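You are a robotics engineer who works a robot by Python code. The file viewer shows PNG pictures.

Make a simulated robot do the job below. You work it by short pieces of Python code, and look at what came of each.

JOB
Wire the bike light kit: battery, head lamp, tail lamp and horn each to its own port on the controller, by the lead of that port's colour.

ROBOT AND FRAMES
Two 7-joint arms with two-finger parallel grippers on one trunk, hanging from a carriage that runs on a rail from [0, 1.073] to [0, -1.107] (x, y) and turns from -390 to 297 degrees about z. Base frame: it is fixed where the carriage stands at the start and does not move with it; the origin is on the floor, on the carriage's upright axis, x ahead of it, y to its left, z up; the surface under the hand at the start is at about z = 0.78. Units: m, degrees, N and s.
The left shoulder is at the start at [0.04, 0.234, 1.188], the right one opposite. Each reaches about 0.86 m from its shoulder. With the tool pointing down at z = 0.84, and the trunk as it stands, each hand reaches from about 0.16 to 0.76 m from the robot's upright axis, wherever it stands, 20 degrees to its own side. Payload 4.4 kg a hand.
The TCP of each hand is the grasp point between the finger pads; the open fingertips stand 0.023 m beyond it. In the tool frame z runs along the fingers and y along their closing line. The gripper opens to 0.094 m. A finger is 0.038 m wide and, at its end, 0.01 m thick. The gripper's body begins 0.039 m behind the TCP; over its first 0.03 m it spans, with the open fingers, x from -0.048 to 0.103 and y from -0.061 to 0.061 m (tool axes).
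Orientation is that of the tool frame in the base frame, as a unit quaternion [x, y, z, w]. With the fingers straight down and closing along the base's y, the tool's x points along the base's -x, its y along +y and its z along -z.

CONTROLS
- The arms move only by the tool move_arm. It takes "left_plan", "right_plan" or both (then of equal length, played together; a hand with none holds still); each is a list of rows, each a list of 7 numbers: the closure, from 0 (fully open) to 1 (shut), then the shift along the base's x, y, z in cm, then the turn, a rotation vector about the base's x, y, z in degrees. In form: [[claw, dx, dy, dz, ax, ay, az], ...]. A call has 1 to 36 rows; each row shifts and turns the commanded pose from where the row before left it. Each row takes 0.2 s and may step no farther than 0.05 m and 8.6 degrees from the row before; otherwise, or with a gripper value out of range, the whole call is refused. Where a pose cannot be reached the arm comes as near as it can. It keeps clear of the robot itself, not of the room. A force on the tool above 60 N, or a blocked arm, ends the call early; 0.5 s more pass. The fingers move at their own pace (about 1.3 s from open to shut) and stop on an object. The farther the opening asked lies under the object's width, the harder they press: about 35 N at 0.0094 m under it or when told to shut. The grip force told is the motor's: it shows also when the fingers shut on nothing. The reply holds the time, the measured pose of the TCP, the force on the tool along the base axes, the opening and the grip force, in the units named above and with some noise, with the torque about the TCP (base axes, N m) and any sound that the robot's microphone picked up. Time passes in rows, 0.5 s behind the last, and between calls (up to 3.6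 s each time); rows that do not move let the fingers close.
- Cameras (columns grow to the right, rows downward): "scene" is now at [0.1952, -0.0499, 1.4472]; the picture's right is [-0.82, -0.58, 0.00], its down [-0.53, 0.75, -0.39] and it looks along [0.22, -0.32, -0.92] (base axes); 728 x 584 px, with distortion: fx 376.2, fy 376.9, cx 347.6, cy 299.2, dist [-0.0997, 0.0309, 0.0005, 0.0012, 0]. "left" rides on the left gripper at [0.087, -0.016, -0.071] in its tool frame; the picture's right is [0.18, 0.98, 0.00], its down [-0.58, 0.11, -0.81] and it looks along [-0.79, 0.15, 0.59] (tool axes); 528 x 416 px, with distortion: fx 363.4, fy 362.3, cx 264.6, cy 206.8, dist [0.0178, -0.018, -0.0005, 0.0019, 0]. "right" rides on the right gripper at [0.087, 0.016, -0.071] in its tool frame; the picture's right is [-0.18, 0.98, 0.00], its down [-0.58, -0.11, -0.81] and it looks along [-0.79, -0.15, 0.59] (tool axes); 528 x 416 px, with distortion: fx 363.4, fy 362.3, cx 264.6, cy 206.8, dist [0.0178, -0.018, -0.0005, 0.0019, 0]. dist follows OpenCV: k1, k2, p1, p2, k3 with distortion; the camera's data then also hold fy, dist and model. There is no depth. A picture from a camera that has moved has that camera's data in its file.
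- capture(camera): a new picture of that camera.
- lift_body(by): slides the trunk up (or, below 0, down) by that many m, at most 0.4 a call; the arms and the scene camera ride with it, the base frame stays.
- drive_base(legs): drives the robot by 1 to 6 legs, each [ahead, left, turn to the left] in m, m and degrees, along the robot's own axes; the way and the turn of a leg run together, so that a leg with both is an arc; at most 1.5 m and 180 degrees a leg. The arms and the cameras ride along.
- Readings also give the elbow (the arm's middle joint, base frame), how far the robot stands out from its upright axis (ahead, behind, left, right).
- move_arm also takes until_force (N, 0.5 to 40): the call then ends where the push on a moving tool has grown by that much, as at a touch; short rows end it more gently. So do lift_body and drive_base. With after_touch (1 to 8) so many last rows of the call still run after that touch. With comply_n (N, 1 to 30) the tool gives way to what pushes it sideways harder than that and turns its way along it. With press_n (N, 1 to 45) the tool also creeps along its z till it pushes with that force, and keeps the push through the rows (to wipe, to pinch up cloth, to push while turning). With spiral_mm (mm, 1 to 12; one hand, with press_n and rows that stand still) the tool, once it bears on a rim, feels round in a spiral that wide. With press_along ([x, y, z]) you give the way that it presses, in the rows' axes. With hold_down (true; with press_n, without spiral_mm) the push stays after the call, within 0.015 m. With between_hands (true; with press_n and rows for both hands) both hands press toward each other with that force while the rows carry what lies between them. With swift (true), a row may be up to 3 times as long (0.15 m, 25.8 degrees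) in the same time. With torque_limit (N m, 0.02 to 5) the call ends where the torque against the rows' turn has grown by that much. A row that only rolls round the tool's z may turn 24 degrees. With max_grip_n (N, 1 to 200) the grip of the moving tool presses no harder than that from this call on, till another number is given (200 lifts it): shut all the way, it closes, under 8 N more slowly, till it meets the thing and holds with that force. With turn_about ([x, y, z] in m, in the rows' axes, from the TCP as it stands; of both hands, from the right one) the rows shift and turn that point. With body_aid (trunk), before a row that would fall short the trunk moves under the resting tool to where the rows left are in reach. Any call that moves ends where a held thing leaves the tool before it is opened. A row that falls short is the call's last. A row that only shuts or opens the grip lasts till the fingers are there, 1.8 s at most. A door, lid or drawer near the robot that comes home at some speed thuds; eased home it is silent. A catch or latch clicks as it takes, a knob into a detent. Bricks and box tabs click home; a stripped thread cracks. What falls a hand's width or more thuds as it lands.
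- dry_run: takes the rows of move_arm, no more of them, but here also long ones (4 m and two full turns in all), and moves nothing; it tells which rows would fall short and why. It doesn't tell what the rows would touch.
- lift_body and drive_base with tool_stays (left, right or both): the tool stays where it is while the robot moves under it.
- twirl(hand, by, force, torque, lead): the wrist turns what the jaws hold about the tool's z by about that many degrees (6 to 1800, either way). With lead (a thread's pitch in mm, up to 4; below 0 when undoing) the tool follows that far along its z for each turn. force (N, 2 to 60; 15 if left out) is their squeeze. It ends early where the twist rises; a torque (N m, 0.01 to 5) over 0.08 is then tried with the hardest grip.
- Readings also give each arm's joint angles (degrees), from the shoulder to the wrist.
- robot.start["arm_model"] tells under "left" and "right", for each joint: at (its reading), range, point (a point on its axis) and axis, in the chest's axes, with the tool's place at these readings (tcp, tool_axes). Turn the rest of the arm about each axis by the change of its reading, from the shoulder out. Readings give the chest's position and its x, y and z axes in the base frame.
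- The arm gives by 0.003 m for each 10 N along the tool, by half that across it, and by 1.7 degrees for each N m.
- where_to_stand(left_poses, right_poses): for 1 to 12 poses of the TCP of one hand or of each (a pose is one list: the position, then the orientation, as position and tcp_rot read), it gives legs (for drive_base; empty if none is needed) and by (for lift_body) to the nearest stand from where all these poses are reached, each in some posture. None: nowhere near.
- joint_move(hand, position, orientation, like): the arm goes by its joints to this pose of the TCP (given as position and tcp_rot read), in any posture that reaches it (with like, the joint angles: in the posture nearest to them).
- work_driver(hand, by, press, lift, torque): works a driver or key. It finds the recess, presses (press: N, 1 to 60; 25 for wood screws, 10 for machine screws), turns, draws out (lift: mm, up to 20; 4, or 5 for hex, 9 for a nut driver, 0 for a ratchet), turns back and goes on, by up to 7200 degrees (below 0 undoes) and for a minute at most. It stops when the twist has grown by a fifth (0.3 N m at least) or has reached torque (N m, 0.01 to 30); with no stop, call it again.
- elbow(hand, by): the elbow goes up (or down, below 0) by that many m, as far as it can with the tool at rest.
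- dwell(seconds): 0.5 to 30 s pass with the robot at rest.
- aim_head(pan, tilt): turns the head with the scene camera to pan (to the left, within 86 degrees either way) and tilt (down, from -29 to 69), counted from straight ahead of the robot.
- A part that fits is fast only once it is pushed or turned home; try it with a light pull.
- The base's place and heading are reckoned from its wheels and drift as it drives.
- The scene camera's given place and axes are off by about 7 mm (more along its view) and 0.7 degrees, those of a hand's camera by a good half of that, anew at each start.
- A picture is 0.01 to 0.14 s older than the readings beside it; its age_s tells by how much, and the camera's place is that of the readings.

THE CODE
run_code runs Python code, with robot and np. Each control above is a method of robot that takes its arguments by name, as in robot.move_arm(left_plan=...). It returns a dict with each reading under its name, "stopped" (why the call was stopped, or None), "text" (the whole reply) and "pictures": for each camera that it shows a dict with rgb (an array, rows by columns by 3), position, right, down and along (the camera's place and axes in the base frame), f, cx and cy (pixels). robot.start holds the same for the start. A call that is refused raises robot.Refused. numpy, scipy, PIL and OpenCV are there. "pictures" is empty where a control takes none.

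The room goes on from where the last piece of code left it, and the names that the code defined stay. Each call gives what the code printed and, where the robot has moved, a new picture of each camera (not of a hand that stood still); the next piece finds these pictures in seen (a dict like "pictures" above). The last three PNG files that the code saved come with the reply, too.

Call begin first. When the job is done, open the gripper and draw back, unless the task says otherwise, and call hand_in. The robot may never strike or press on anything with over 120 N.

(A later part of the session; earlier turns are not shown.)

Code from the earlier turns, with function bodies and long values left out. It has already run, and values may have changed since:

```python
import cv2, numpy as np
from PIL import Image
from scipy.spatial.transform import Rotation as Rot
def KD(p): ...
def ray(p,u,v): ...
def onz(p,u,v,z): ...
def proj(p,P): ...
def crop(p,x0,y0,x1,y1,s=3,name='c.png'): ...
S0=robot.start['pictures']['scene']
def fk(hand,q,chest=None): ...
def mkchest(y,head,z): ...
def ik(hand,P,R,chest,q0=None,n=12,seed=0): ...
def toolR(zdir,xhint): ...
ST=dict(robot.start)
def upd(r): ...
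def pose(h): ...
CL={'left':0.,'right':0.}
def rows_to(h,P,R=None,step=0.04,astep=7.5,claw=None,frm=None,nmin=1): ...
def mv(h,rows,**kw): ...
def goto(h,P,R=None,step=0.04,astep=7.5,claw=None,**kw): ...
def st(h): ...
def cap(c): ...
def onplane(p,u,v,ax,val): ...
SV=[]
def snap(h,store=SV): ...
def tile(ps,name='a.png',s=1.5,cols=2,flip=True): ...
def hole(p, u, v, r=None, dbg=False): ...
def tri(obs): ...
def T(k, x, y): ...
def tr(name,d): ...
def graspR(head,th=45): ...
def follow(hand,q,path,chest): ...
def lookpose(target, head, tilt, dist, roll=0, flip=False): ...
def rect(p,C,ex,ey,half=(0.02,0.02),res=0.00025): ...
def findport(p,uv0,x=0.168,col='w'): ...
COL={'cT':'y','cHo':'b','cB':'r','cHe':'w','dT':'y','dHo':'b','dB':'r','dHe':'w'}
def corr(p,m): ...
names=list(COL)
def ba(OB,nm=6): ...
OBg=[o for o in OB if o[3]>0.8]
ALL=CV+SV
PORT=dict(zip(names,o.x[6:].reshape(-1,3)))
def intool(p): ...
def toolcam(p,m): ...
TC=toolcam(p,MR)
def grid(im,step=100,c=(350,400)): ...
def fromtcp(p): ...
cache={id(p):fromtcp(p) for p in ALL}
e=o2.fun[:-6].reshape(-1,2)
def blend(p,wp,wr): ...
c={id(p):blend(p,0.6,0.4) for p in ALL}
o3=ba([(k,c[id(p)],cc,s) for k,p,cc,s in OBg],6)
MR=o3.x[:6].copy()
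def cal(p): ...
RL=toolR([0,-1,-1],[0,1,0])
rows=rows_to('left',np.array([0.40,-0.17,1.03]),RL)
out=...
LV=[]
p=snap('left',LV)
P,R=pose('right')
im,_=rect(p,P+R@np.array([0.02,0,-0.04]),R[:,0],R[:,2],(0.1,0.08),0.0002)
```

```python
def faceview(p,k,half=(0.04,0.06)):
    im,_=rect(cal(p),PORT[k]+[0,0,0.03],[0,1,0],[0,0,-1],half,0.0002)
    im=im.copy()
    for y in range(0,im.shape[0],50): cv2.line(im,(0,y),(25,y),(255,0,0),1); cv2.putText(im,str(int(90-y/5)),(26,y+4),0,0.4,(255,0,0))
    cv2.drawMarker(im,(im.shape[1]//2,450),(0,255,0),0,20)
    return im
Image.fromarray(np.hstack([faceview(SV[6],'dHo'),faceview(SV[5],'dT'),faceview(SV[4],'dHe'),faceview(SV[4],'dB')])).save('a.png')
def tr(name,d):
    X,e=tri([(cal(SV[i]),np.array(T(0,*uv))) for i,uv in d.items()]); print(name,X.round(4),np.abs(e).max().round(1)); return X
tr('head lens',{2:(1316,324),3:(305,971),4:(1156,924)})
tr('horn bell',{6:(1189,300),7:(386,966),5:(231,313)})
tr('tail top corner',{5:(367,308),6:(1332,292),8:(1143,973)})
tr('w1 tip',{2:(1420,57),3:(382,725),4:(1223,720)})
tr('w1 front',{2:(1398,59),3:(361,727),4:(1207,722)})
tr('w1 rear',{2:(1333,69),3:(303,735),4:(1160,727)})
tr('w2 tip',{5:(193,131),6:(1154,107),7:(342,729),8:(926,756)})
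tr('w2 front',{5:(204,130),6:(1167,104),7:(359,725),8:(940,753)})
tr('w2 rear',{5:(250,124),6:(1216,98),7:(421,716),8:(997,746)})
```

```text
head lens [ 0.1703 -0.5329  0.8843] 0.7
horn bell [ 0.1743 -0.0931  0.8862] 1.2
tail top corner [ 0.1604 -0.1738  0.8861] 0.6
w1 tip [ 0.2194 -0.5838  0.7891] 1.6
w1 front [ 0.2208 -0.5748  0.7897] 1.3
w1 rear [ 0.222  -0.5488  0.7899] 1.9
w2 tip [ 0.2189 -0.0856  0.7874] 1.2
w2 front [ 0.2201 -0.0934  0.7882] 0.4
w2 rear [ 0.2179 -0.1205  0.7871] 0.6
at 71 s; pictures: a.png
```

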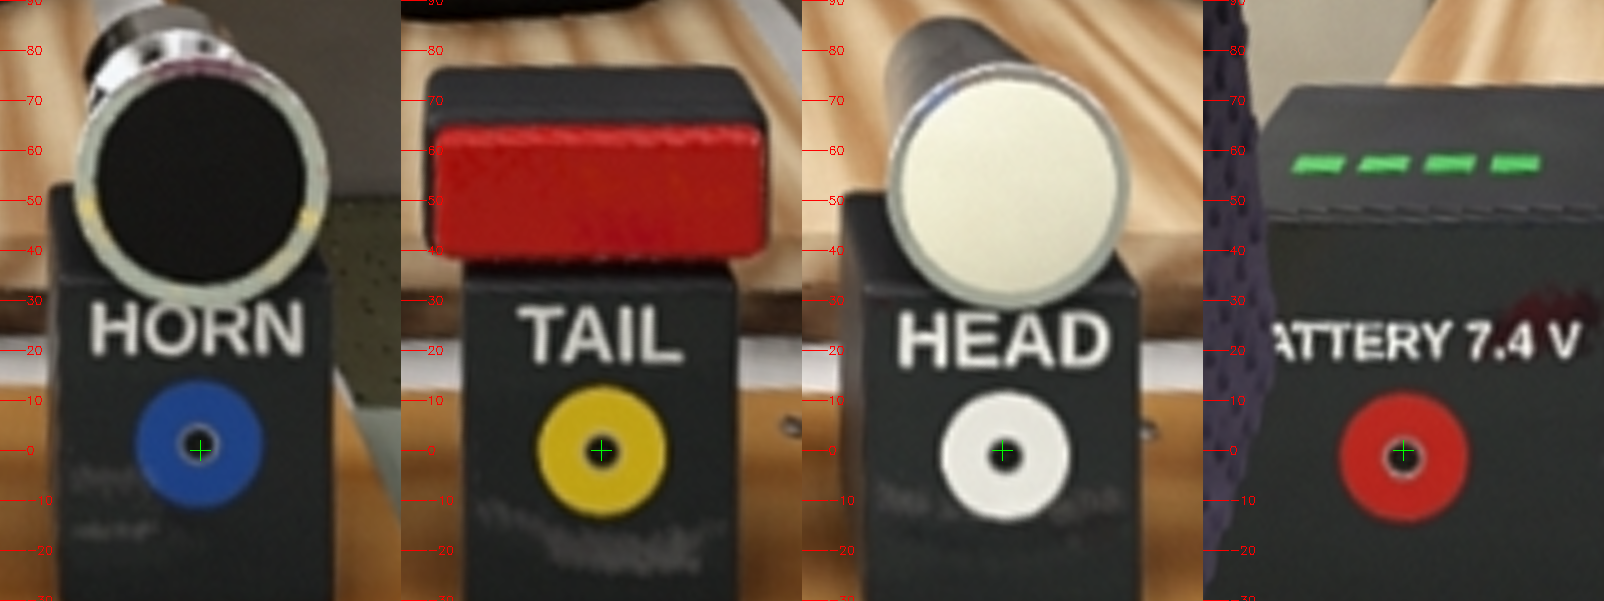

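```python
goto('left',np.array([0.52,0.05,1.15]))
def topmap(ps,z=0.785,xr=(0.12,0.56),yr=(-0.72,0.04),res=0.0005,name='a.png',calib=True,marks=()):
    xs=np.arange(xr[0],xr[1],res); ys=np.arange(yr[0],yr[1],res)
    Y,X=np.meshgrid(ys,xs); P=np.stack([X,Y,np.full_like(X,z)],-1).reshape(-1,3)
    out=np.zeros(X.shape+(3,),np.uint8); best=np.full(X.shape,1e9)
    for p in ps:
        hand=p.get('hand'); q=cal(p) if hand=='right' else p
        dz=((P-q['position'])@q['along']).reshape(X.shape); dist=np.linalg.norm(P-q['position'],axis=1).reshape(X.shape)
        uv=proj(q,P).reshape(X.shape+(2,)).astype(np.float32)
        ok=(dz>0.55*dist)&(uv[...,0]>0)&(uv[...,0]<p['rgb'].shape[1]-1)&(uv[...,1]>0)&(uv[...,1]<p['rgb'].shape[0]-1)
        if hand=='right' and len(ps)>1:
            m=np.zeros(p['rgb'].shape[:2],np.uint8); cv2.fillPoly(m,[np.array([(0,0),(528,0),(528,115),(495,88),(455,42),(410,42),(395,150),(420,228),(142,250),(160,178),(108,95),(78,97),(0,215)])],1)
            ok&=cv2.remap(m,uv[...,0],uv[...,1],cv2.INTER_NEAREST)>0
        ok&=dist<best; im=cv2.remap(p['rgb'],uv[...,0],uv[...,1],cv2.INTER_CUBIC); out[ok]=im[ok]; best[ok]=dist[ok]
    g=0.05 if res>0.0003 else 0.01
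    for x in np.arange(np.ceil(xr[0]/g)*g,xr[1],g):
        j=int(round((x-xr[0])/res)); cv2.line(out,(0,j),(10,j),(255,0,255),1); cv2.putText(out,'%.2f'%x,(12,j+4),0,0.4,(255,0,255))
        for y in np.arange(np.ceil(yr[0]/g)*g,yr[1],g):
            i=int(round((y-yr[0])/res)); cv2.circle(out,(i,j),1,(255,0,255),-1)
    for y in np.arange(np.ceil(yr[0]/g)*g,yr[1],g):
        i=int(round((y-yr[0])/res)); cv2.putText(out,'%.2f'%y,(i-18,12),0,0.4,(255,0,255))
    for m in marks: cv2.drawMarker(out,(int(round((m[1]-yr[0])/res)),int(round((m[0]-xr[0])/res))),(0,255,0),0,12)
    if name: Image.fromarray(out).save(name)
    return out
_=topmap([S0],marks=[[0.2194,-0.5838],[0.2189,-0.0856]])
for uv in [(10,268),(515,228)]: print(onplane(TC if False else toolcam(p,MR),*uv,2,-0.039))
```

```text
[ 0.02369024 -0.05095497 -0.039     ]
[ 0.02274977  0.05022879 -0.039     ]
at 73 s; pictures: scene, left, a.png
```

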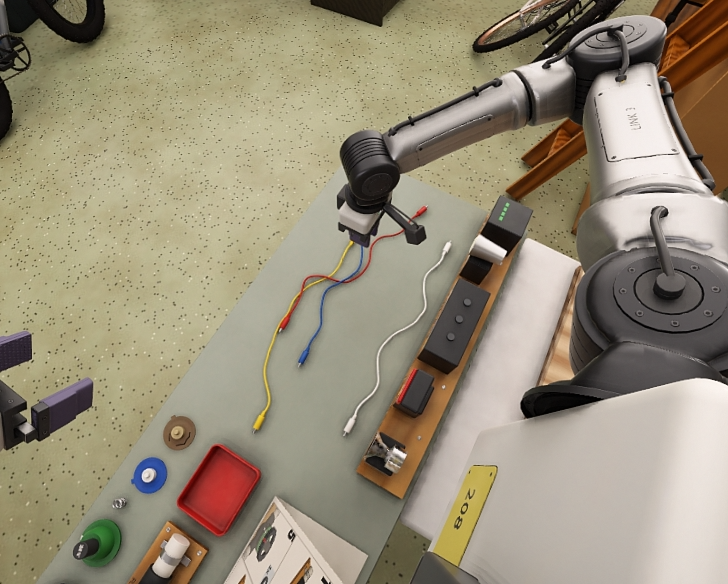

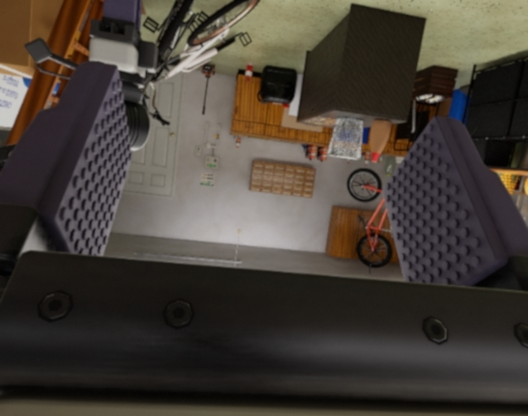

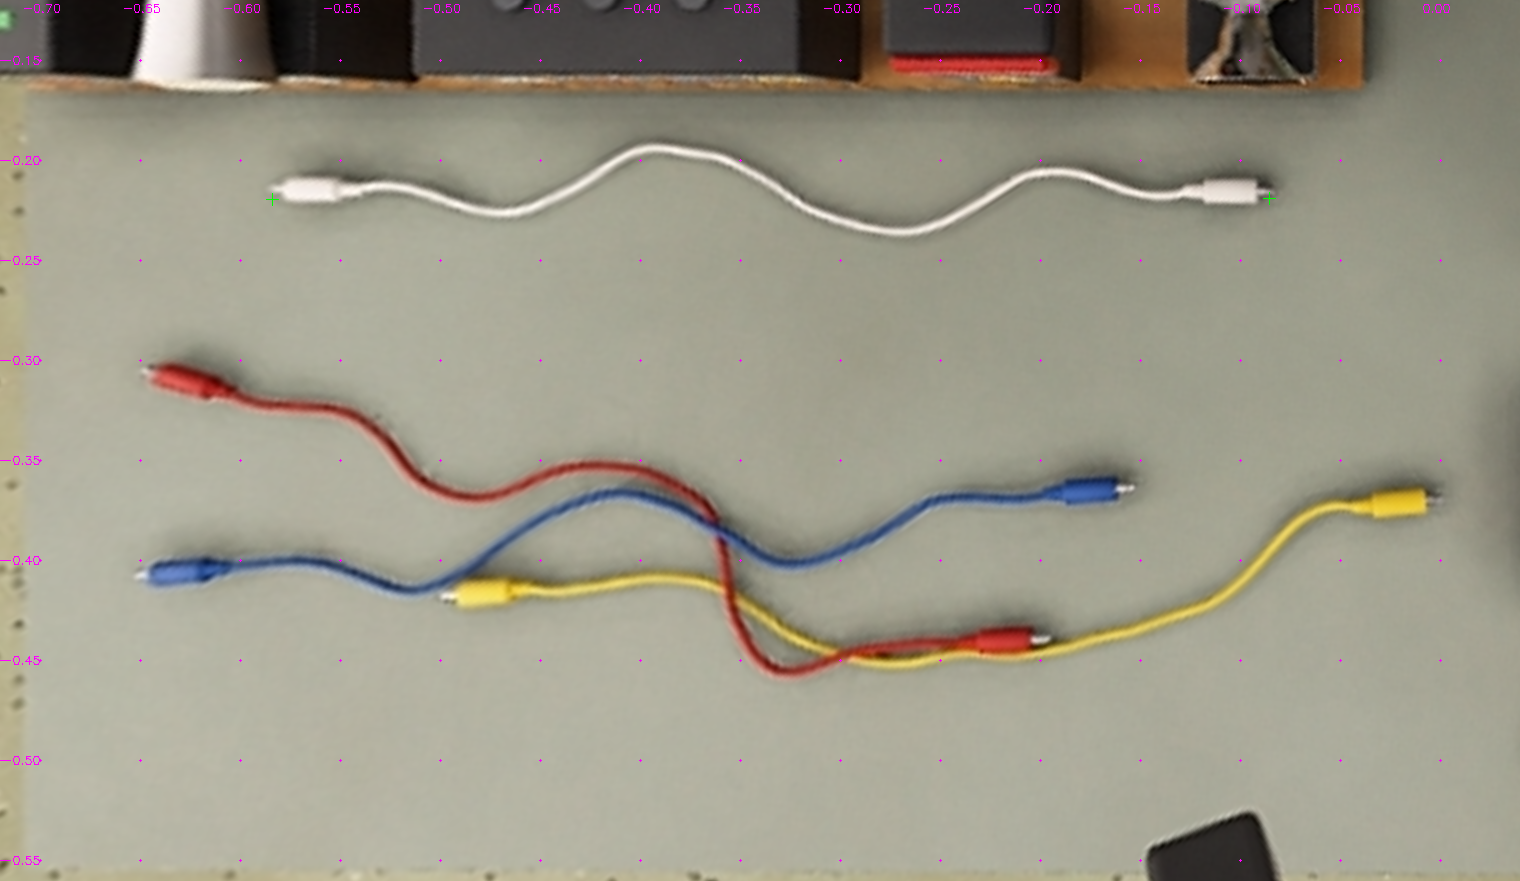

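```python
LC=np.array([-0.019,0,0.023])
def fwd(head): return np.array([np.cos(np.radians(head)),np.sin(np.radians(head)),0])
def tcp_for(lc,R): return np.array(lc)-R@LC
def lcpos(h='right'):
    P,R=pose(h); return P+R@LC
def dry(h,rows): return robot.dry_run(**{h+'_plan':[[float(x) for x in r] for r in rows]})['text']
def arm(h='right'):
    c=(np.array(ST['chest position']),np.array(ST['chest axes']).T); pts=fk(h,ST[h+'_joint angles'],c)[2]
    print(h,'q',ST[h+'_joint angles'],'elbow',pts[3].round(3),'wrist',pts[5].round(3))
R1=graspR(-92,60); P1=tcp_for([0.26,-0.555,0.92],R1)
rows=rows_to('right',P1,R1,claw=0.1); print(len(rows),dry('right',rows))
out=follow('right',np.array(ST['right_joint angles']),[(P1+[0.05,0.07,0],graspR(-135,30)),(P1,R1),(P1-[0,0,0.135],R1),(P1-[0,0,0.08],graspR(-135,60)),(P1-[0.03,-0.02,0.08],graspR(180,60))],mkchest(0,0,1.28))
for a in out: print(round(a[0],2),a[1].round(),a[2].round(2))
```

```text
14 every row is in reach
0.0 [ 66.  78. -97. 117.  70. -95.  -2.] [ 0.13 -0.6   1.23]
0.0 [  60.   83. -109.  126.   24. -108.  -27.] [ 0.1  -0.6   1.23]
0.0 [  46.   67. -110.  105.   22.  -98.  -17.] [ 0.16 -0.57  1.15]
0.0 [  55.   69. -104.   98.   61. -107.   -3.] [ 0.17 -0.57  1.18]
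0.0 [  54.   72. -102.   87.   97. -101.   16.] [ 0.16 -0.58  1.19]
at 73 s; pictures: scene
```

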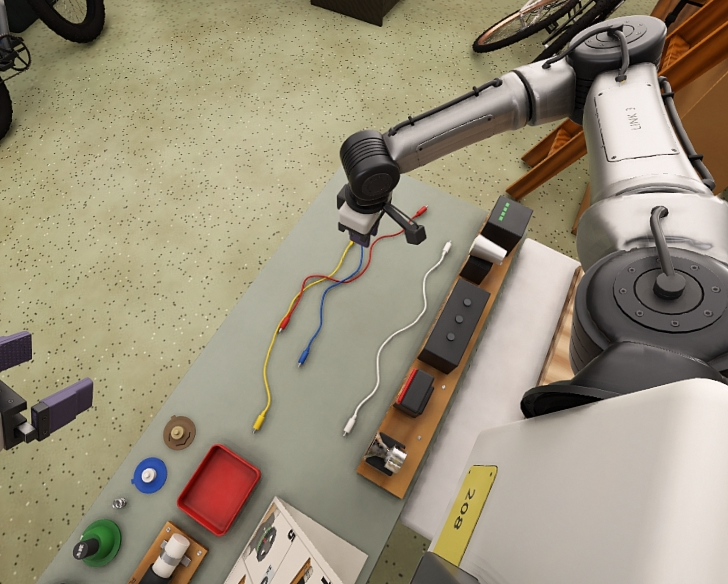

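```python
mv('right',rows); st('right'); arm()
goto('right',tcp_for([0.25,-0.553,0.85],R1),R1,step=0.02); arm()
W=[]; p=snap('right',W); print(lcpos())
_=topmap([p],z=0.788,xr=(0.17,0.29),yr=(-0.64,-0.5),res=0.00015)
```

```text
right pos [ 0.2609 -0.5438  0.9475] F [-0.6, -0.1, -0.7] T [0.01, 0.0, -0.01] w 0.0842 g 0.1 q [59.9, 82.0, -110.1, 125.2, 23.5, -107.7, -26.4] elb [0.1051, -0.601, 1.2348]
right q [59.9, 82.0, -110.1, 125.2, 23.5, -107.7, -26.4] elbow [ 0.105 -0.602  1.233] wrist [ 0.265 -0.404  1.028]
right q [55.9, 74.6, -115.9, 116.2, 23.1, -102.7, -18.4] elbow [ 0.138 -0.588  1.2  ] wrist [ 0.257 -0.403  0.957]
[ 0.24900178 -0.55422152  0.84845105]
at 78 s; pictures: scene, right, a.png
```

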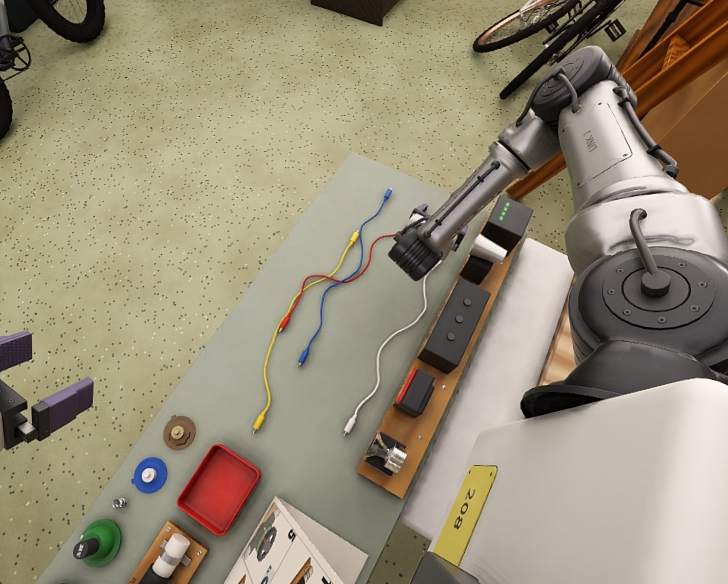

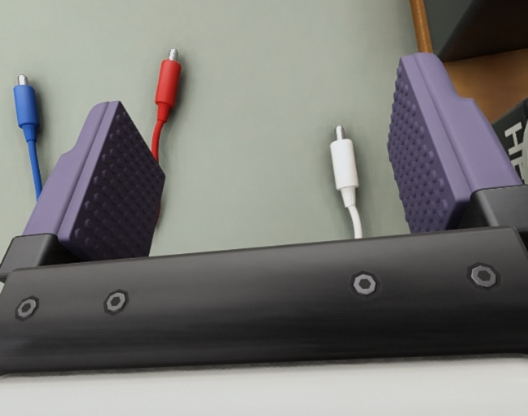

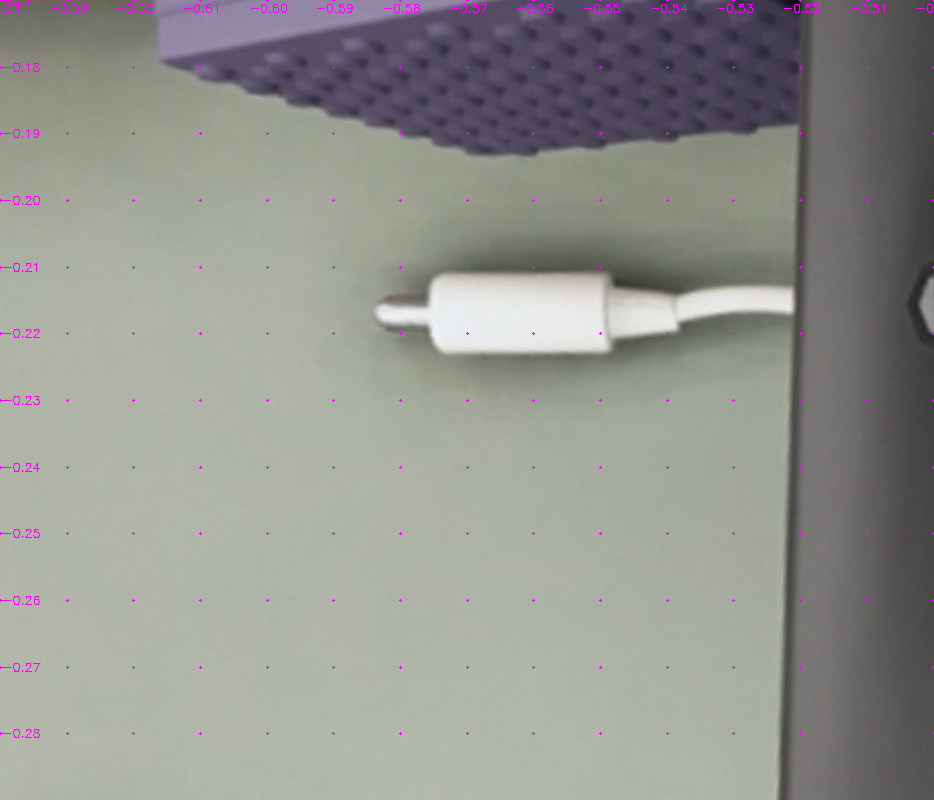

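```python
R1=graspR(-91,60)
goto('right',tcp_for([0.245,-0.5535,0.797],R1),R1,step=0.015,until_force=6); arm(); st('right'); print(lcpos())
r=mv('right',[[CL['right'],0,0,-0.1,0,0,0]]*24,until_force=2.5); st('right'); print(lcpos()); print(r['text'][-300:])
p=snap('right',W); st('right'); print(lcpos())
_=topmap([p],z=0.786,xr=(0.17,0.29),yr=(-0.64,-0.5),res=0.00015)
```

```text
right q [50.4, 69.0, -116.3, 108.4, 22.1, -98.2, -13.9] elbow [ 0.155 -0.574  1.169] wrist [ 0.251 -0.403  0.907]
right pos [ 0.2467 -0.543   0.8261] F [-0.6, 0.7, 0.1] T [0.02, 0.01, 0.02] w 0.0842 g 0.1 q [50.4, 69.0, -116.3, 108.4, 22.1, -98.2, -13.9] elb [0.1546, -0.5731, 1.1703]
[ 0.24652215 -0.5533194   0.79810932]
STOPPED stopped in row 20 (right hand): the force on the tool changed by as much as was asked; the commanded pose now lies on the row's line, as far along as the tool got
right pos [ 0.2466 -0.5422  0.8095] F [0.7, -0.1, 0.8] T [-0.01, 0.01, 0.04] w 0.0842 g 0.3 q [48.6, 66.8, -116.2, 105.3, 22.2, -96.8, -12.9] elb [0.1612, -0.569, 1.1605]
[ 0.24633898 -0.5525182   0.78150952]
5]
chest position: [0.0006, 0.0002, 1.2818]
chest axes: [[1.0, 0.0, 0.0], [0.0, 1.0, 0.0], [0.0, 0.0, 1.0]]
head pan, tilt: [-60.1, 67.1]
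stopped in row 20 (right hand): the force on the tool changed by as much as was asked; the commanded pose now lies on the row's line, as far along as the tool got
right pos [ 0.2467 -0.5422  0.8095] F [-0.1, -0.3, -0.9] T [0.02, 0.02, 0.02] w 0.0842 g 0.1 q [48.6, 66.8, -116.2, 105.3, 22.1, -96.8, -12.9] elb [0.1612, -0.569, 1.1605]
[ 0.24640366 -0.55257149  0.78152958]
at 86 s; pictures: scene, right, a.png
```

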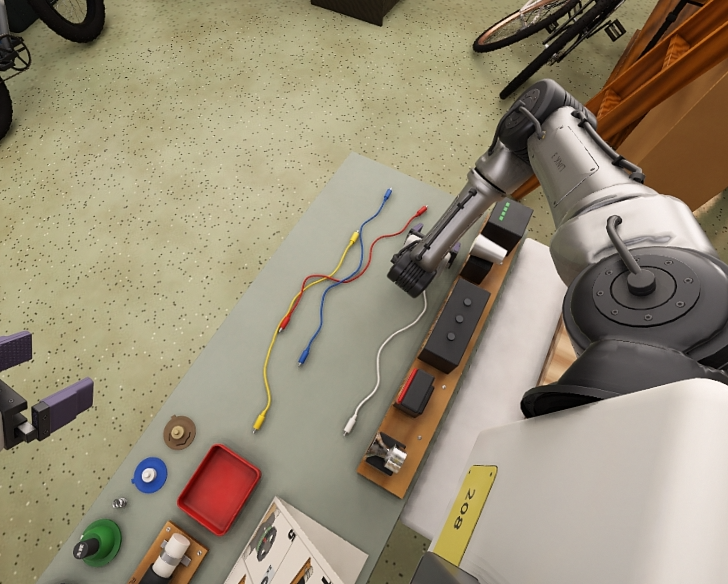

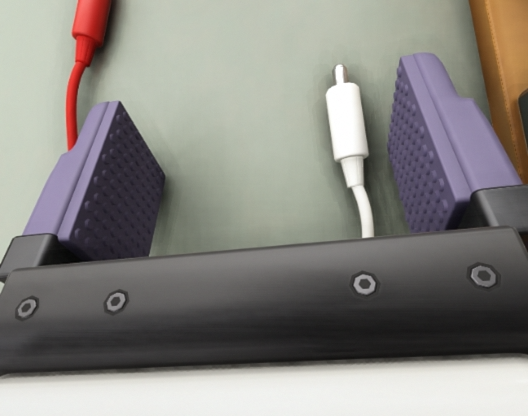

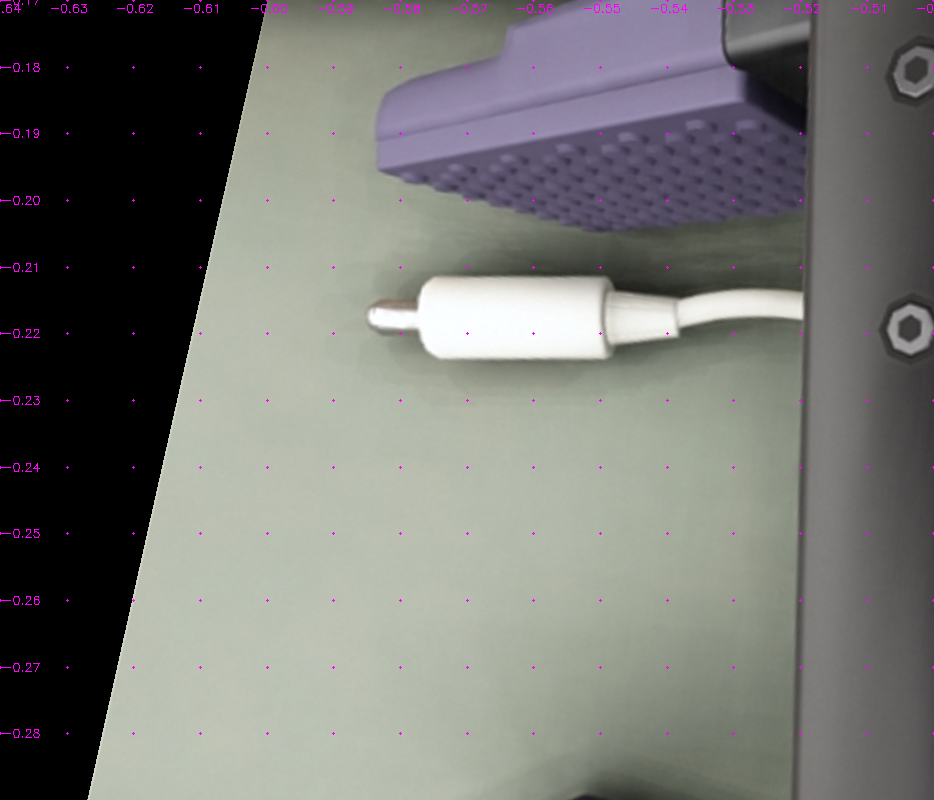

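```python
def cw(w): return float(np.clip(1-w/0.094,0,1))
def rel(h,d,n=1,claw=None,rot=(0,0,0),**kw):
    c=CL[h] if claw is None else claw
    return mv(h,[[c,*(np.array(d)*100/n),*(np.array(rot)/n)]]*n,**kw)
def grip(h,w,n=3,**kw):
    return mv(h,[[cw(w),0,0,0,0,0,0]]*n,**kw)
rel('right',[0,-0.001,0.0003])
mv('right',[[cw(w),-0.08,0,0,0,0,0] for w in np.linspace(0.08,0.022,10)]+[[cw(0.022),0,0,0,0,0,0]]*2)
p=snap('right',W); st('right'); print(lcpos())
_=topmap([p],z=0.7865,xr=(0.19,0.29),yr=(-0.61,-0.5),res=0.00012)
```

```text
right pos [ 0.238  -0.5446  0.8087] F [0.6, 0.0, -0.1] T [-0.01, 0.02, 0.0] w 0.0218 g 0.0 q [48.0, 67.5, -116.4, 106.0, 21.5, -96.8, -12.2] elb [0.1576, -0.5697, 1.1596]
[ 0.23774564 -0.55493787  0.78071672]
at 90 s; pictures: scene, right, a.png
```

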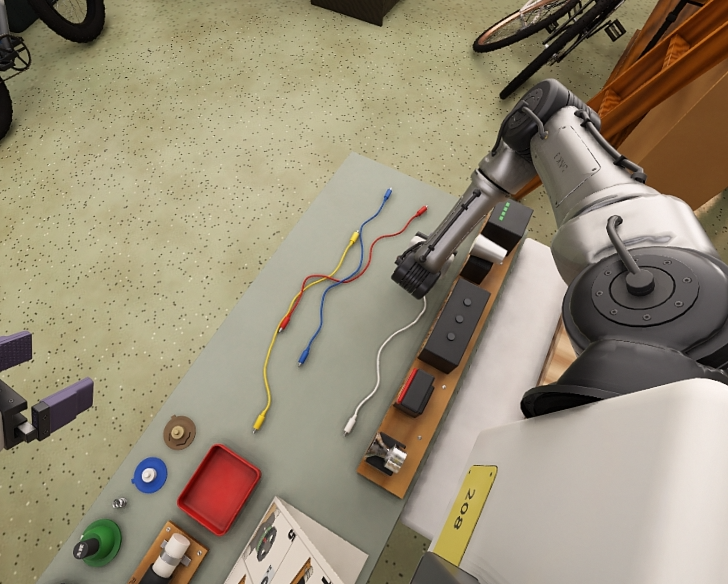

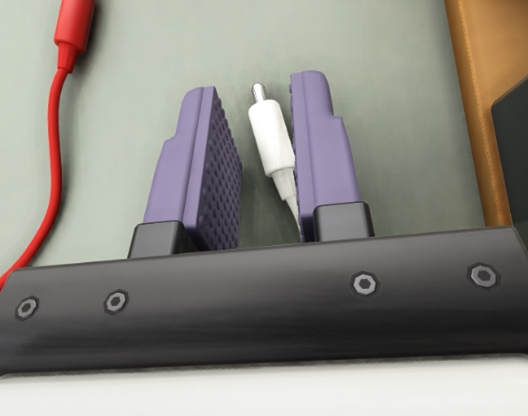

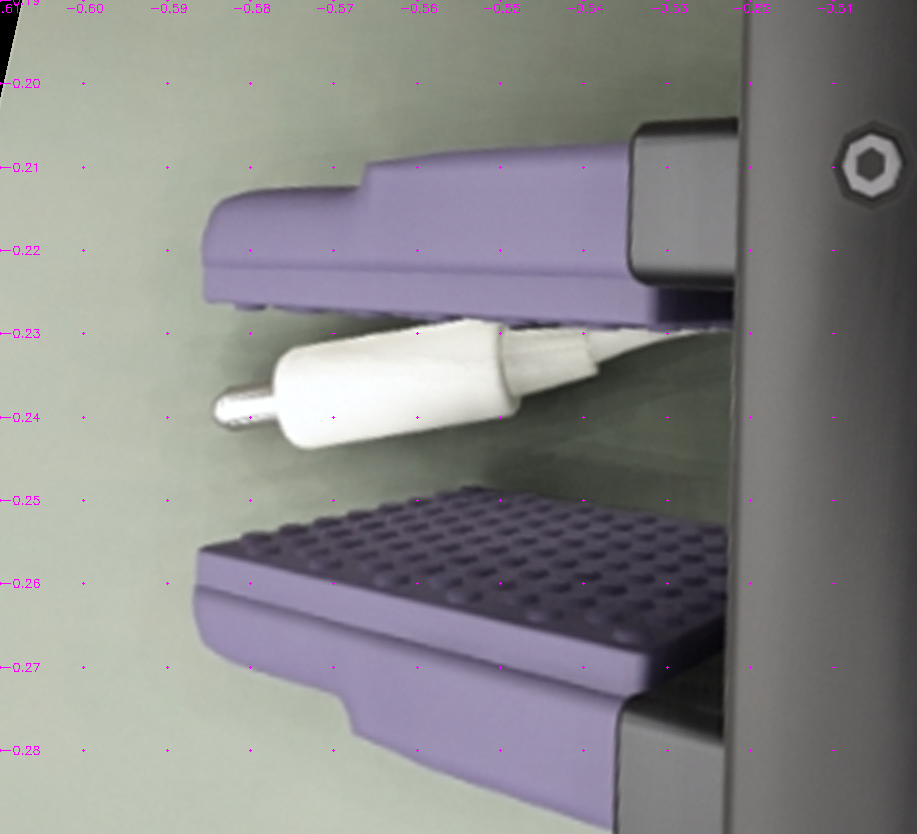

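```python
grip('right',0,n=3); st('right'); p=snap('right',W); G0=lcpos(); print(G0)
rel('right',[0.005,0,0.02],n=3); p2=snap('right',W); st('right')
def inhand(p,th=60,h=0.0055,half=(0.025,0.04),res=0.0001):
    # picture on the plane of the plug's axis, in the hand's own frame; origin at the low finger corner
    t=np.radians(th); f=np.array([np.cos(t),0,np.sin(t)]); u=np.array([np.sin(t),0,-np.cos(t)])
    im,_=rect(toolcam(p,MR),LC+u*h+f*0.015,[0,1,0],-f,half,res); im=im.copy()
    H,Wd=im.shape[:2]
    cv2.line(im,(Wd//2,0),(Wd//2,H),(0,255,0),1)
    for d in range(-20,56,5):
        y=int(round(H//2-(d/1000-0.015)/res)); cv2.line(im,(Wd//2-6,y),(Wd//2+6,y),(255,0,0),1); cv2.putText(im,str(d),(2,y+4),0,0.45,(255,255,0))
    return im
Image.fromarray(np.hstack([inhand(p),inhand(p2)])).save('a.png')
```

```text
right pos [ 0.238  -0.5446  0.8086] F [0.1, 1.2, -0.4] T [-0.01, 0.02, -0.04] w 0.0101 g 35.1 q [48.0, 67.5, -116.4, 106.0, 21.5, -96.8, -12.2] elb [0.1576, -0.5697, 1.1596]
[ 0.23774564 -0.55493787  0.78061672]
right pos [ 0.2434 -0.5443  0.8285] F [-0.1, -0.1, 0.0] T [-0.01, 0.03, 0.03] w 0.0101 g 35.0 q [49.7, 69.6, -115.6, 109.0, 21.6, -98.5, -14.2] elb [0.1516, -0.5721, 1.1702]
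at 93 s; pictures: scene, right, a.png
```

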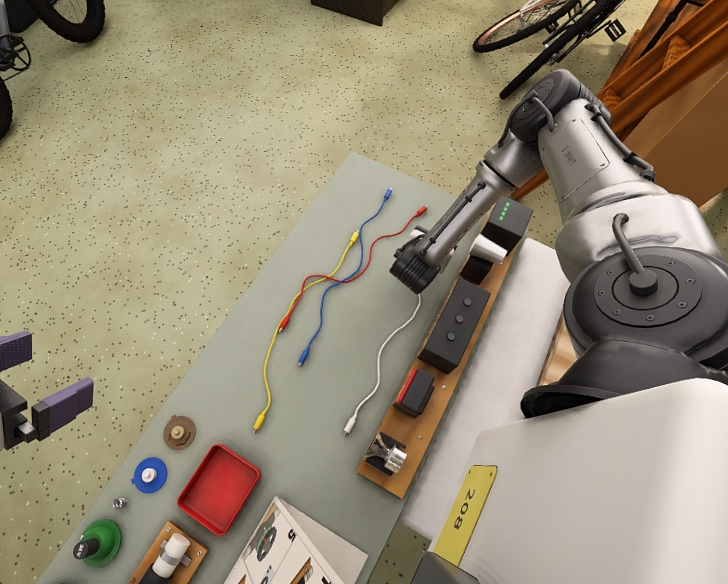

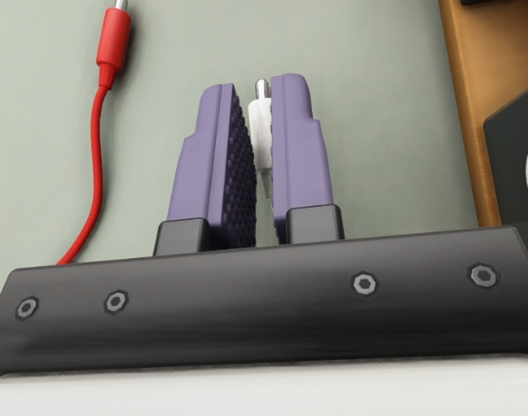

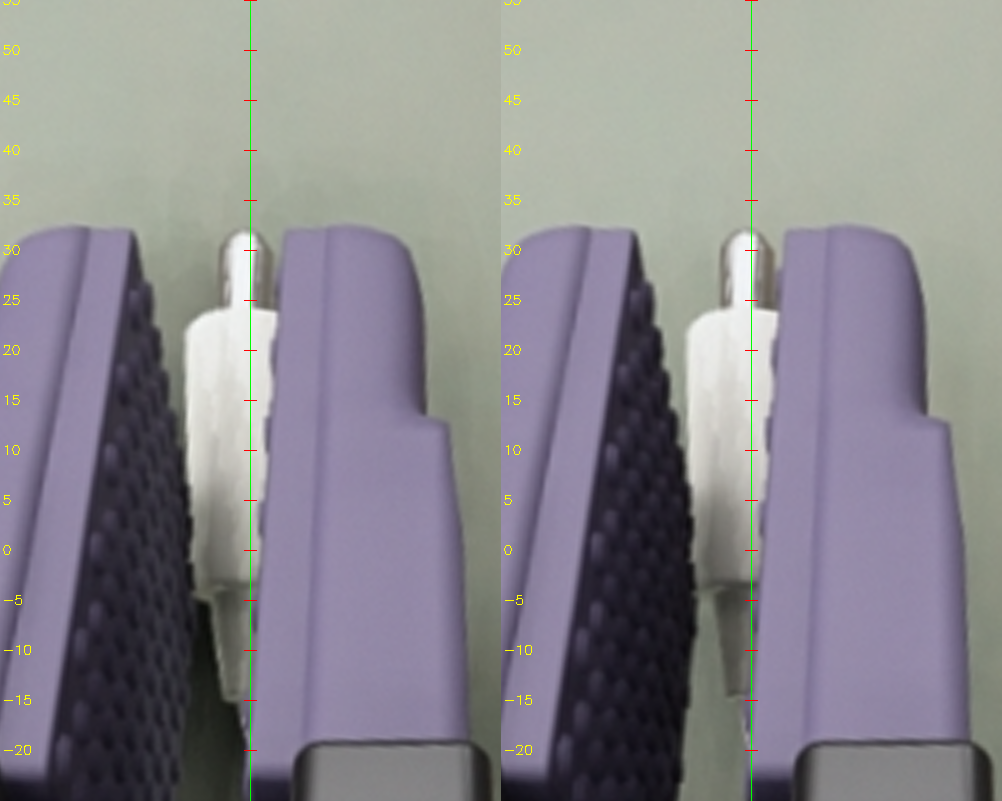

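```python
R180=graspR(180,60)
def lc_for(port,gap,tip=0.0315,lat=0.0,h=0.0055):
    # place of the low corner when the plug's tip stands 'gap' before the port
    return np.array([port[0]+gap+tip,port[1]-lat,port[2]-h])
goto('right',tcp_for([0.26,-0.55,0.83],R1),R1,step=0.015)
goto('right',tcp_for([0.26,-0.5325,0.83],R180),R180,step=0.015,astep=5); st('right'); arm()
goto('right',tcp_for(lc_for(PORT['dHe'],0.02,lat=-0.0004),R180),R180,step=0.01); st('right'); arm()
p=snap('right',W); print(lcpos())
def portfix(p,k,x=0.166):
    q=cal(p); uv=proj(q,PORT[k])[0]; c,s,R_=findport(q,uv,x=x,col=COL[k]); return c,s,onplane(q,*c,0,x),uv
print(portfix(p,'dHe'))
Image.fromarray(np.hstack([inhand(p,half=(0.025,0.06))])).save('a.png')
```

```text
goto err 0.0031 0.3 []
right pos [ 0.2711 -0.5346  0.8601] F [-1.3, 0.0, 0.0] T [0.0, -0.01, -0.02] w 0.0101 g 34.7 q [47.2, 66.2, -89.8, 77.1, 93.2, -107.1, 11.3] elb [0.1694, -0.5644, 1.1625]
right q [47.2, 66.2, -89.8, 77.1, 93.2, -107.1, 11.3] elbow [ 0.172 -0.564  1.161] wrist [ 0.412 -0.534  0.94 ]
right pos [ 0.2279 -0.5314  0.8517] F [-0.2, 0.8, -0.4] T [0.0, 0.03, 0.03] w 0.0101 g 35.8 q [43.1, 70.2, -90.2, 83.6, 93.3, -102.4, 13.8] elb [0.1514, -0.576, 1.1686]
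right q [43.1, 70.2, -90.2, 83.6, 93.3, -102.4, 13.8] elbow [ 0.147 -0.576  1.169] wrist [ 0.367 -0.531  0.931]
[ 0.21798079 -0.53116098  0.82374578]
(array([252.32414246,  30.14511299]), np.float32(0.98466206), array([ 0.166     , -0.53280113,  0.82891982]), array([253.22428735,  30.32607194]))
at 100 s; pictures: scene, right, a.png
```

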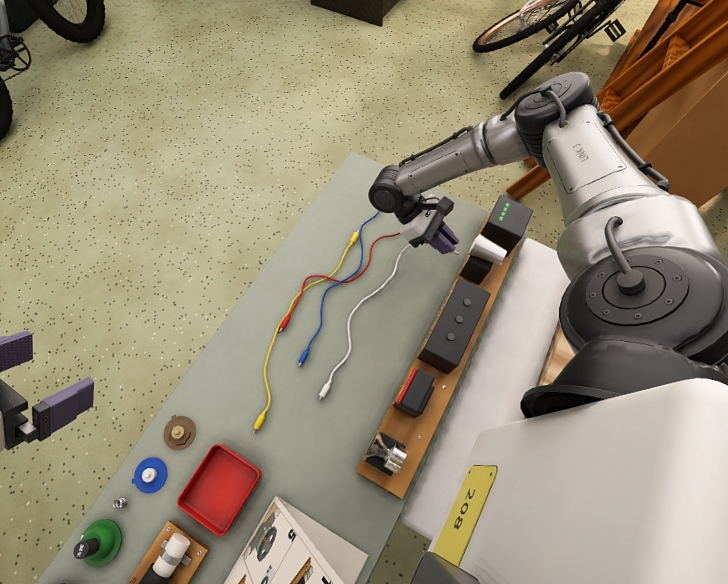

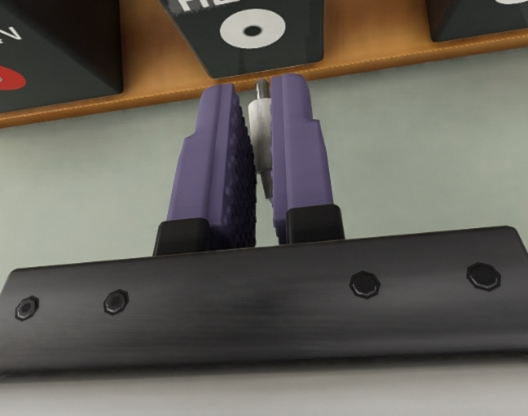

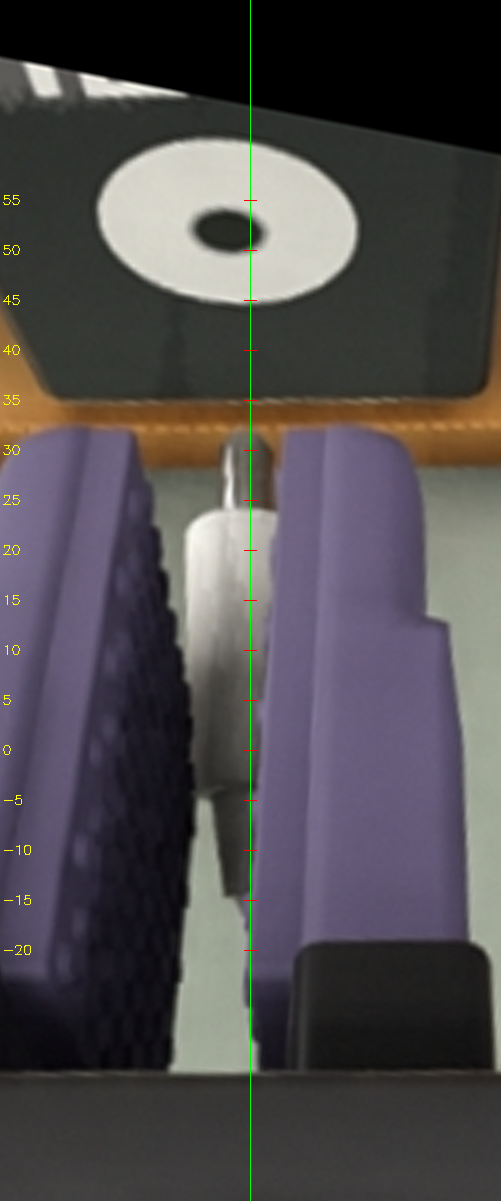

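```python
rel('right',[-0.012,-0.0017,0],n=3)
def sideR(head,tilt=30):
    f=fwd(head); t=np.radians(tilt); return toolR(f*np.sin(t)+np.array([0,0,-np.cos(t)]),-f)
RL2=sideR(-100,35)
rows=rows_to('left',[0.40,-0.28,1.02],RL2)+rows_to('left',[0.25,-0.365,0.89],RL2,frm=(np.array([0.40,-0.28,1.02]),RL2),step=0.02)
print(dry('left',rows))
mv('left',rows); st('left'); arm('left')
pl=snap('left',LV); p=snap('right',W)
def sideview(pl,port,half=(0.05,0.03)):
    im,_=rect(pl,np.array(port)+[0.03,0,0.005],[1,0,0],[0,0,-1],half,0.0001); im=np.clip(im*1.3,0,255).astype(np.uint8)
    H,Wd=im.shape[:2]
    for dz in range(-20,30,5):
        y=int(H//2-(dz-5)*10); cv2.line(im,(0,y),(Wd if dz==0 else 20,y),(0,255,0),1)
    for dx in range(-20,80,10):
        x=int(Wd//2+(dx-30)*10); cv2.line(im,(x,0),(x,H if dx==0 else 20),(0,255,0),1)
    return im
Image.fromarray(sideview(pl,PORT['dHe'])).save('b.png')
Image.fromarray(inhand(p)).save('a.png')
```

```text
left hand would fall short: row 21 (row 21: the arm would meet the robot's body; short by 0.019 m and 0.0 degrees; no clear posture reaches the last pose from here; it does with the tool turned by [-12.0, -7.0, 6.0] degrees about the base axes; with body_aid the robot looks for a place from which the rows are in reach)
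left pos [ 0.2663 -0.3584  0.9016] F [-0.6, -0.2, -0.2] T [0.0, -0.03, 0.0] w 0.094 g 0.1 q [53.8, -23.7, -100.0, 70.3, 58.2, -49.8, -1.8] elb [0.3009, 0.0553, 1.084]
left q [53.8, -23.7, -100.0, 70.3, 58.2, -49.8, -1.8] elbow [0.303 0.055 1.082] wrist [ 0.281 -0.268  1.034]
at 107 s; pictures: scene, right, left, b.png, a.png
```

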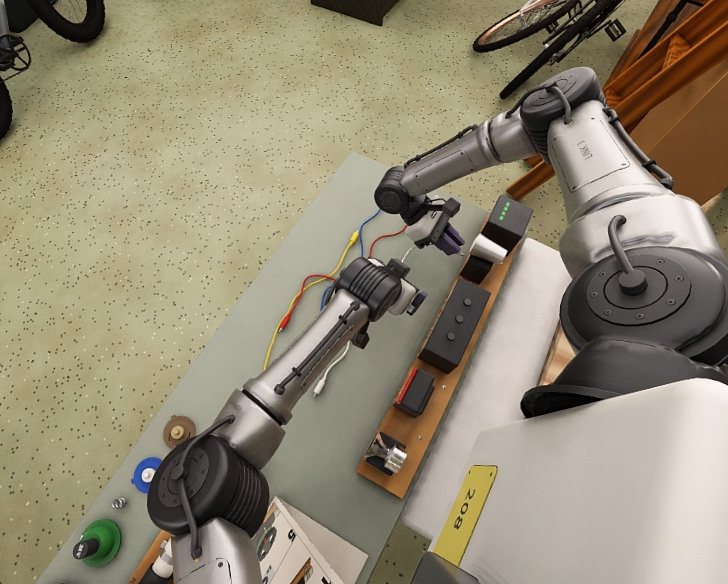

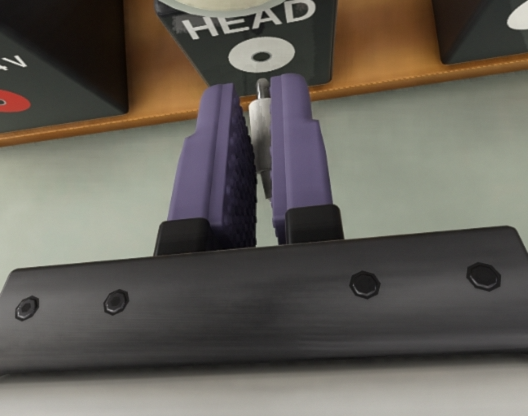

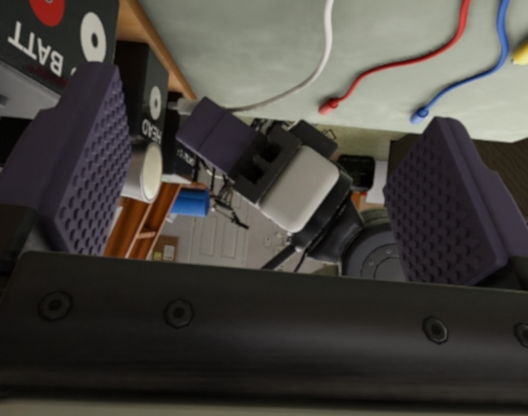

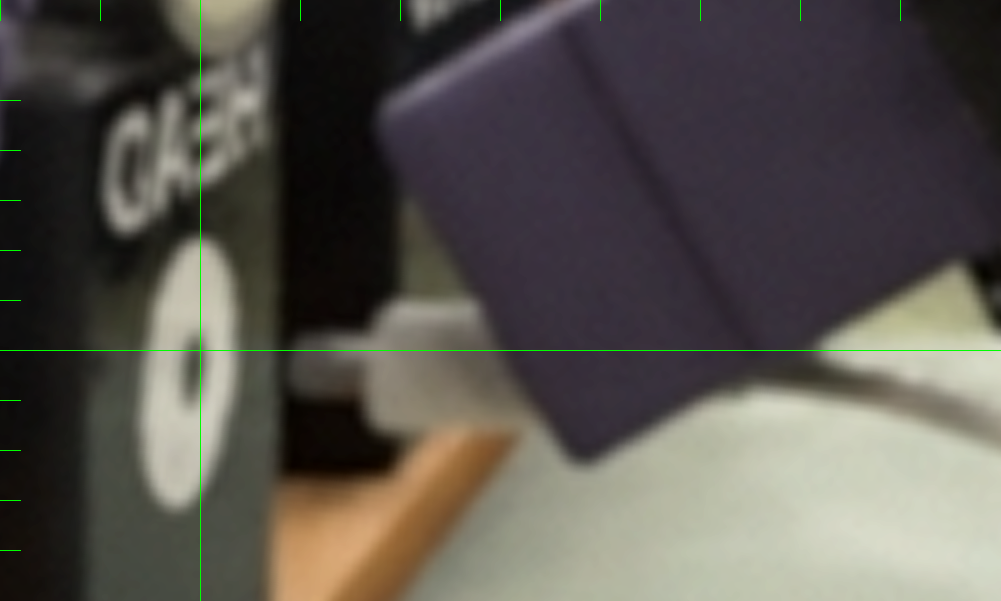

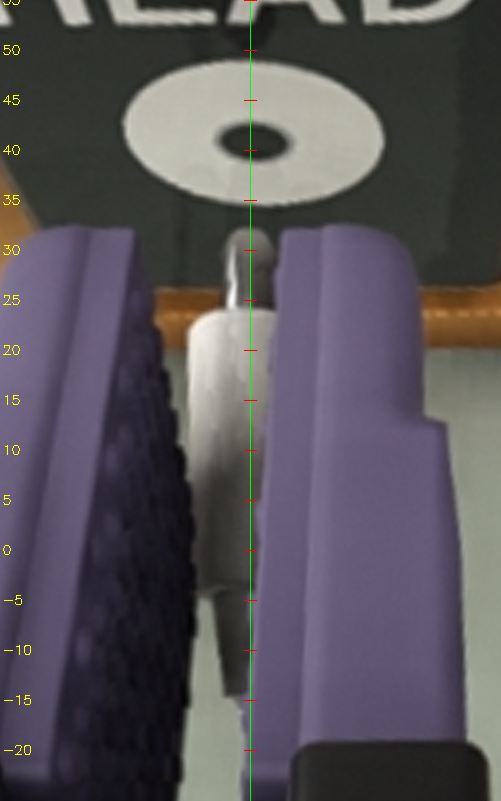

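```python
rel('right',[-0.004,0.0004,-0.0005],n=2); print(lcpos())
r=rel('right',[-0.016,0,0],n=20,until_force=5); st('right'); print(lcpos())
pl=snap('left',LV); p=snap('right',W); st('right')
Image.fromarray(sideview(pl,PORT['dHe'])).save('b.png')
Image.fromarray(inhand(p)).save('a.png')
```

```text
[ 0.20155716 -0.53265118  0.82251745]
STOPPED stopped in row 15 (right hand): the force on the tool changed by as much as was asked; the commanded pose now lies on the row's line, as far along as the tool got
right pos [ 0.2038 -0.5323  0.8489] F [2.2, -0.7, -2.3] T [-0.02, -0.1, 0.08] w 0.0097 g 35.8 q [43.0, 72.9, -92.8, 87.3, 93.4, -99.5, 14.6] elb [0.1348, -0.5824, 1.1751]
[ 0.19358208 -0.53231012  0.82087155]
right pos [ 0.2038 -0.5323  0.8489] F [1.4, -1.3, -1.8] T [0.0, -0.07, 0.03] w 0.0097 g 35.0 q [43.0, 72.9, -92.8, 87.2, 93.4, -99.5, 14.6] elb [0.1348, -0.5824, 1.1751]
at 112 s; pictures: scene, right, b.png, a.png
```

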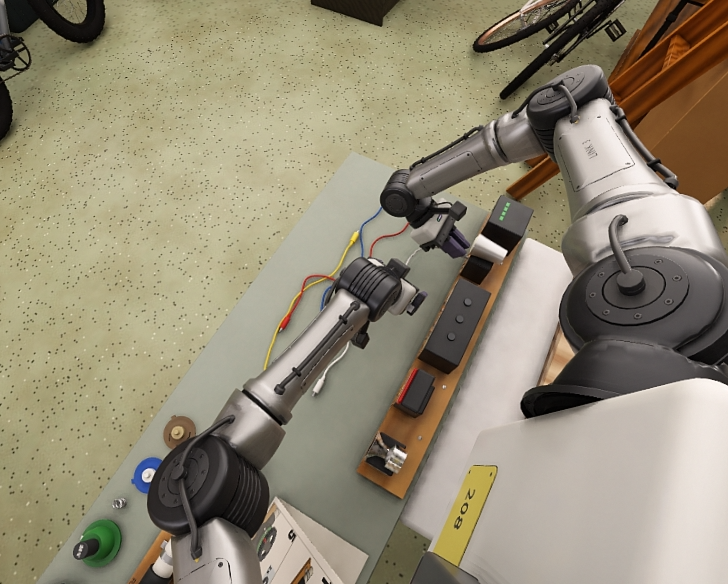

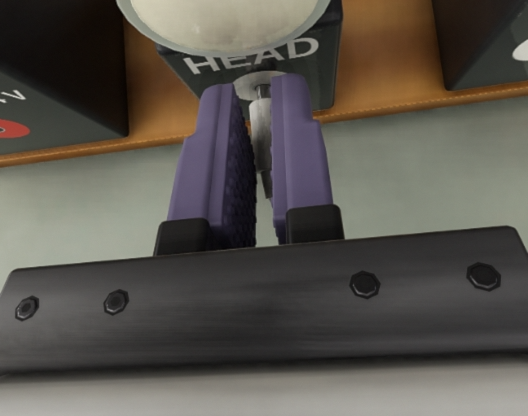

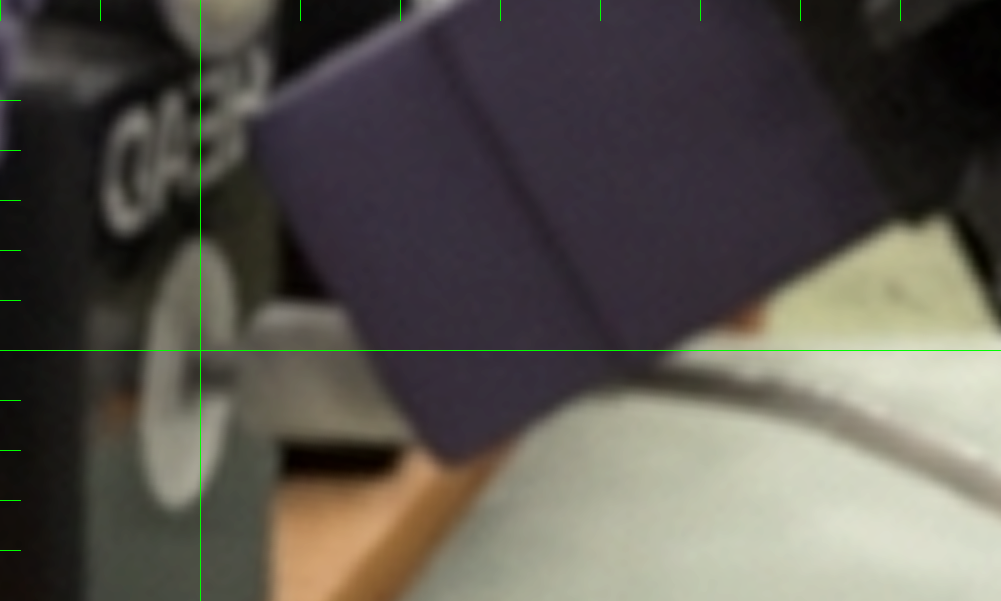

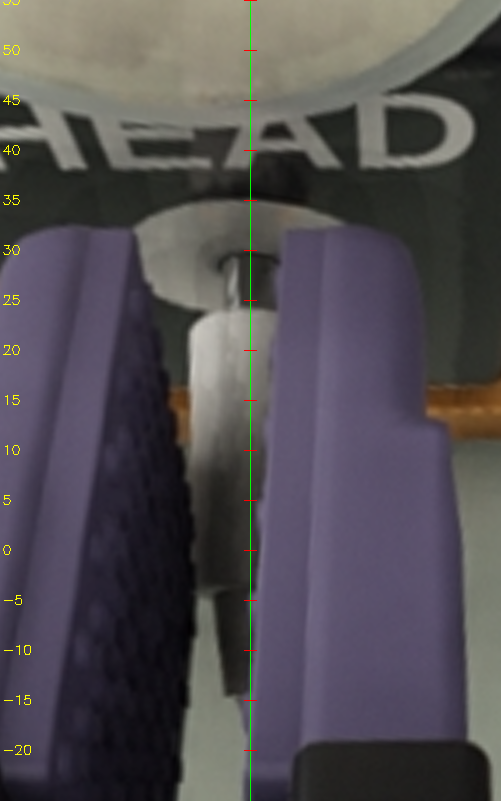

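```python
rel('right',[0,-0.0001,-0.0004],n=3); st('right')
r=rel('right',[-0.009,0,0],n=18,until_force=14); st('right'); print(lcpos()); print([ (k,r[k]) for k in r if 'sound' in k or 'heard' in k]); print(r['text'].split('head pan')[1])
pl=snap('left',LV); p=snap('right',W); st('right')
Image.fromarray(sideview(pl,PORT['dHe'])).save('b.png')
Image.fromarray(inhand(p)).save('a.png')
```

```text
right pos [ 0.2038 -0.5324  0.8488] F [1.1, 0.1, -0.8] T [0.0, -0.03, 0.01] w 0.0097 g 34.8 q [43.0, 72.8, -92.8, 87.1, 93.5, -99.6, 14.6] elb [0.1373, -0.5831, 1.1776]
right pos [ 0.2016 -0.5323  0.8516] F [10.9, -1.9, -3.5] T [-0.05, -0.31, 0.05] w 0.0097 g 35.1 q [42.6, 73.6, -92.7, 88.3, 93.2, -98.7, 14.7] elb [0.1315, -0.586, 1.178]
[ 0.19155618 -0.53224121  0.82350875]
[]
, tilt: [-60.1, 67.1]
right pos [ 0.2015 -0.5324  0.8517] F [11.2, -2.6, -2.5] T [-0.01, -0.34, 0.06] w 0.0098 g 35.1 q [42.6, 73.6, -92.7, 88.3, 93.2, -98.7, 14.7] elb [0.1315, -0.586, 1.178]
at 118 s; pictures: scene, b.png, a.png
```

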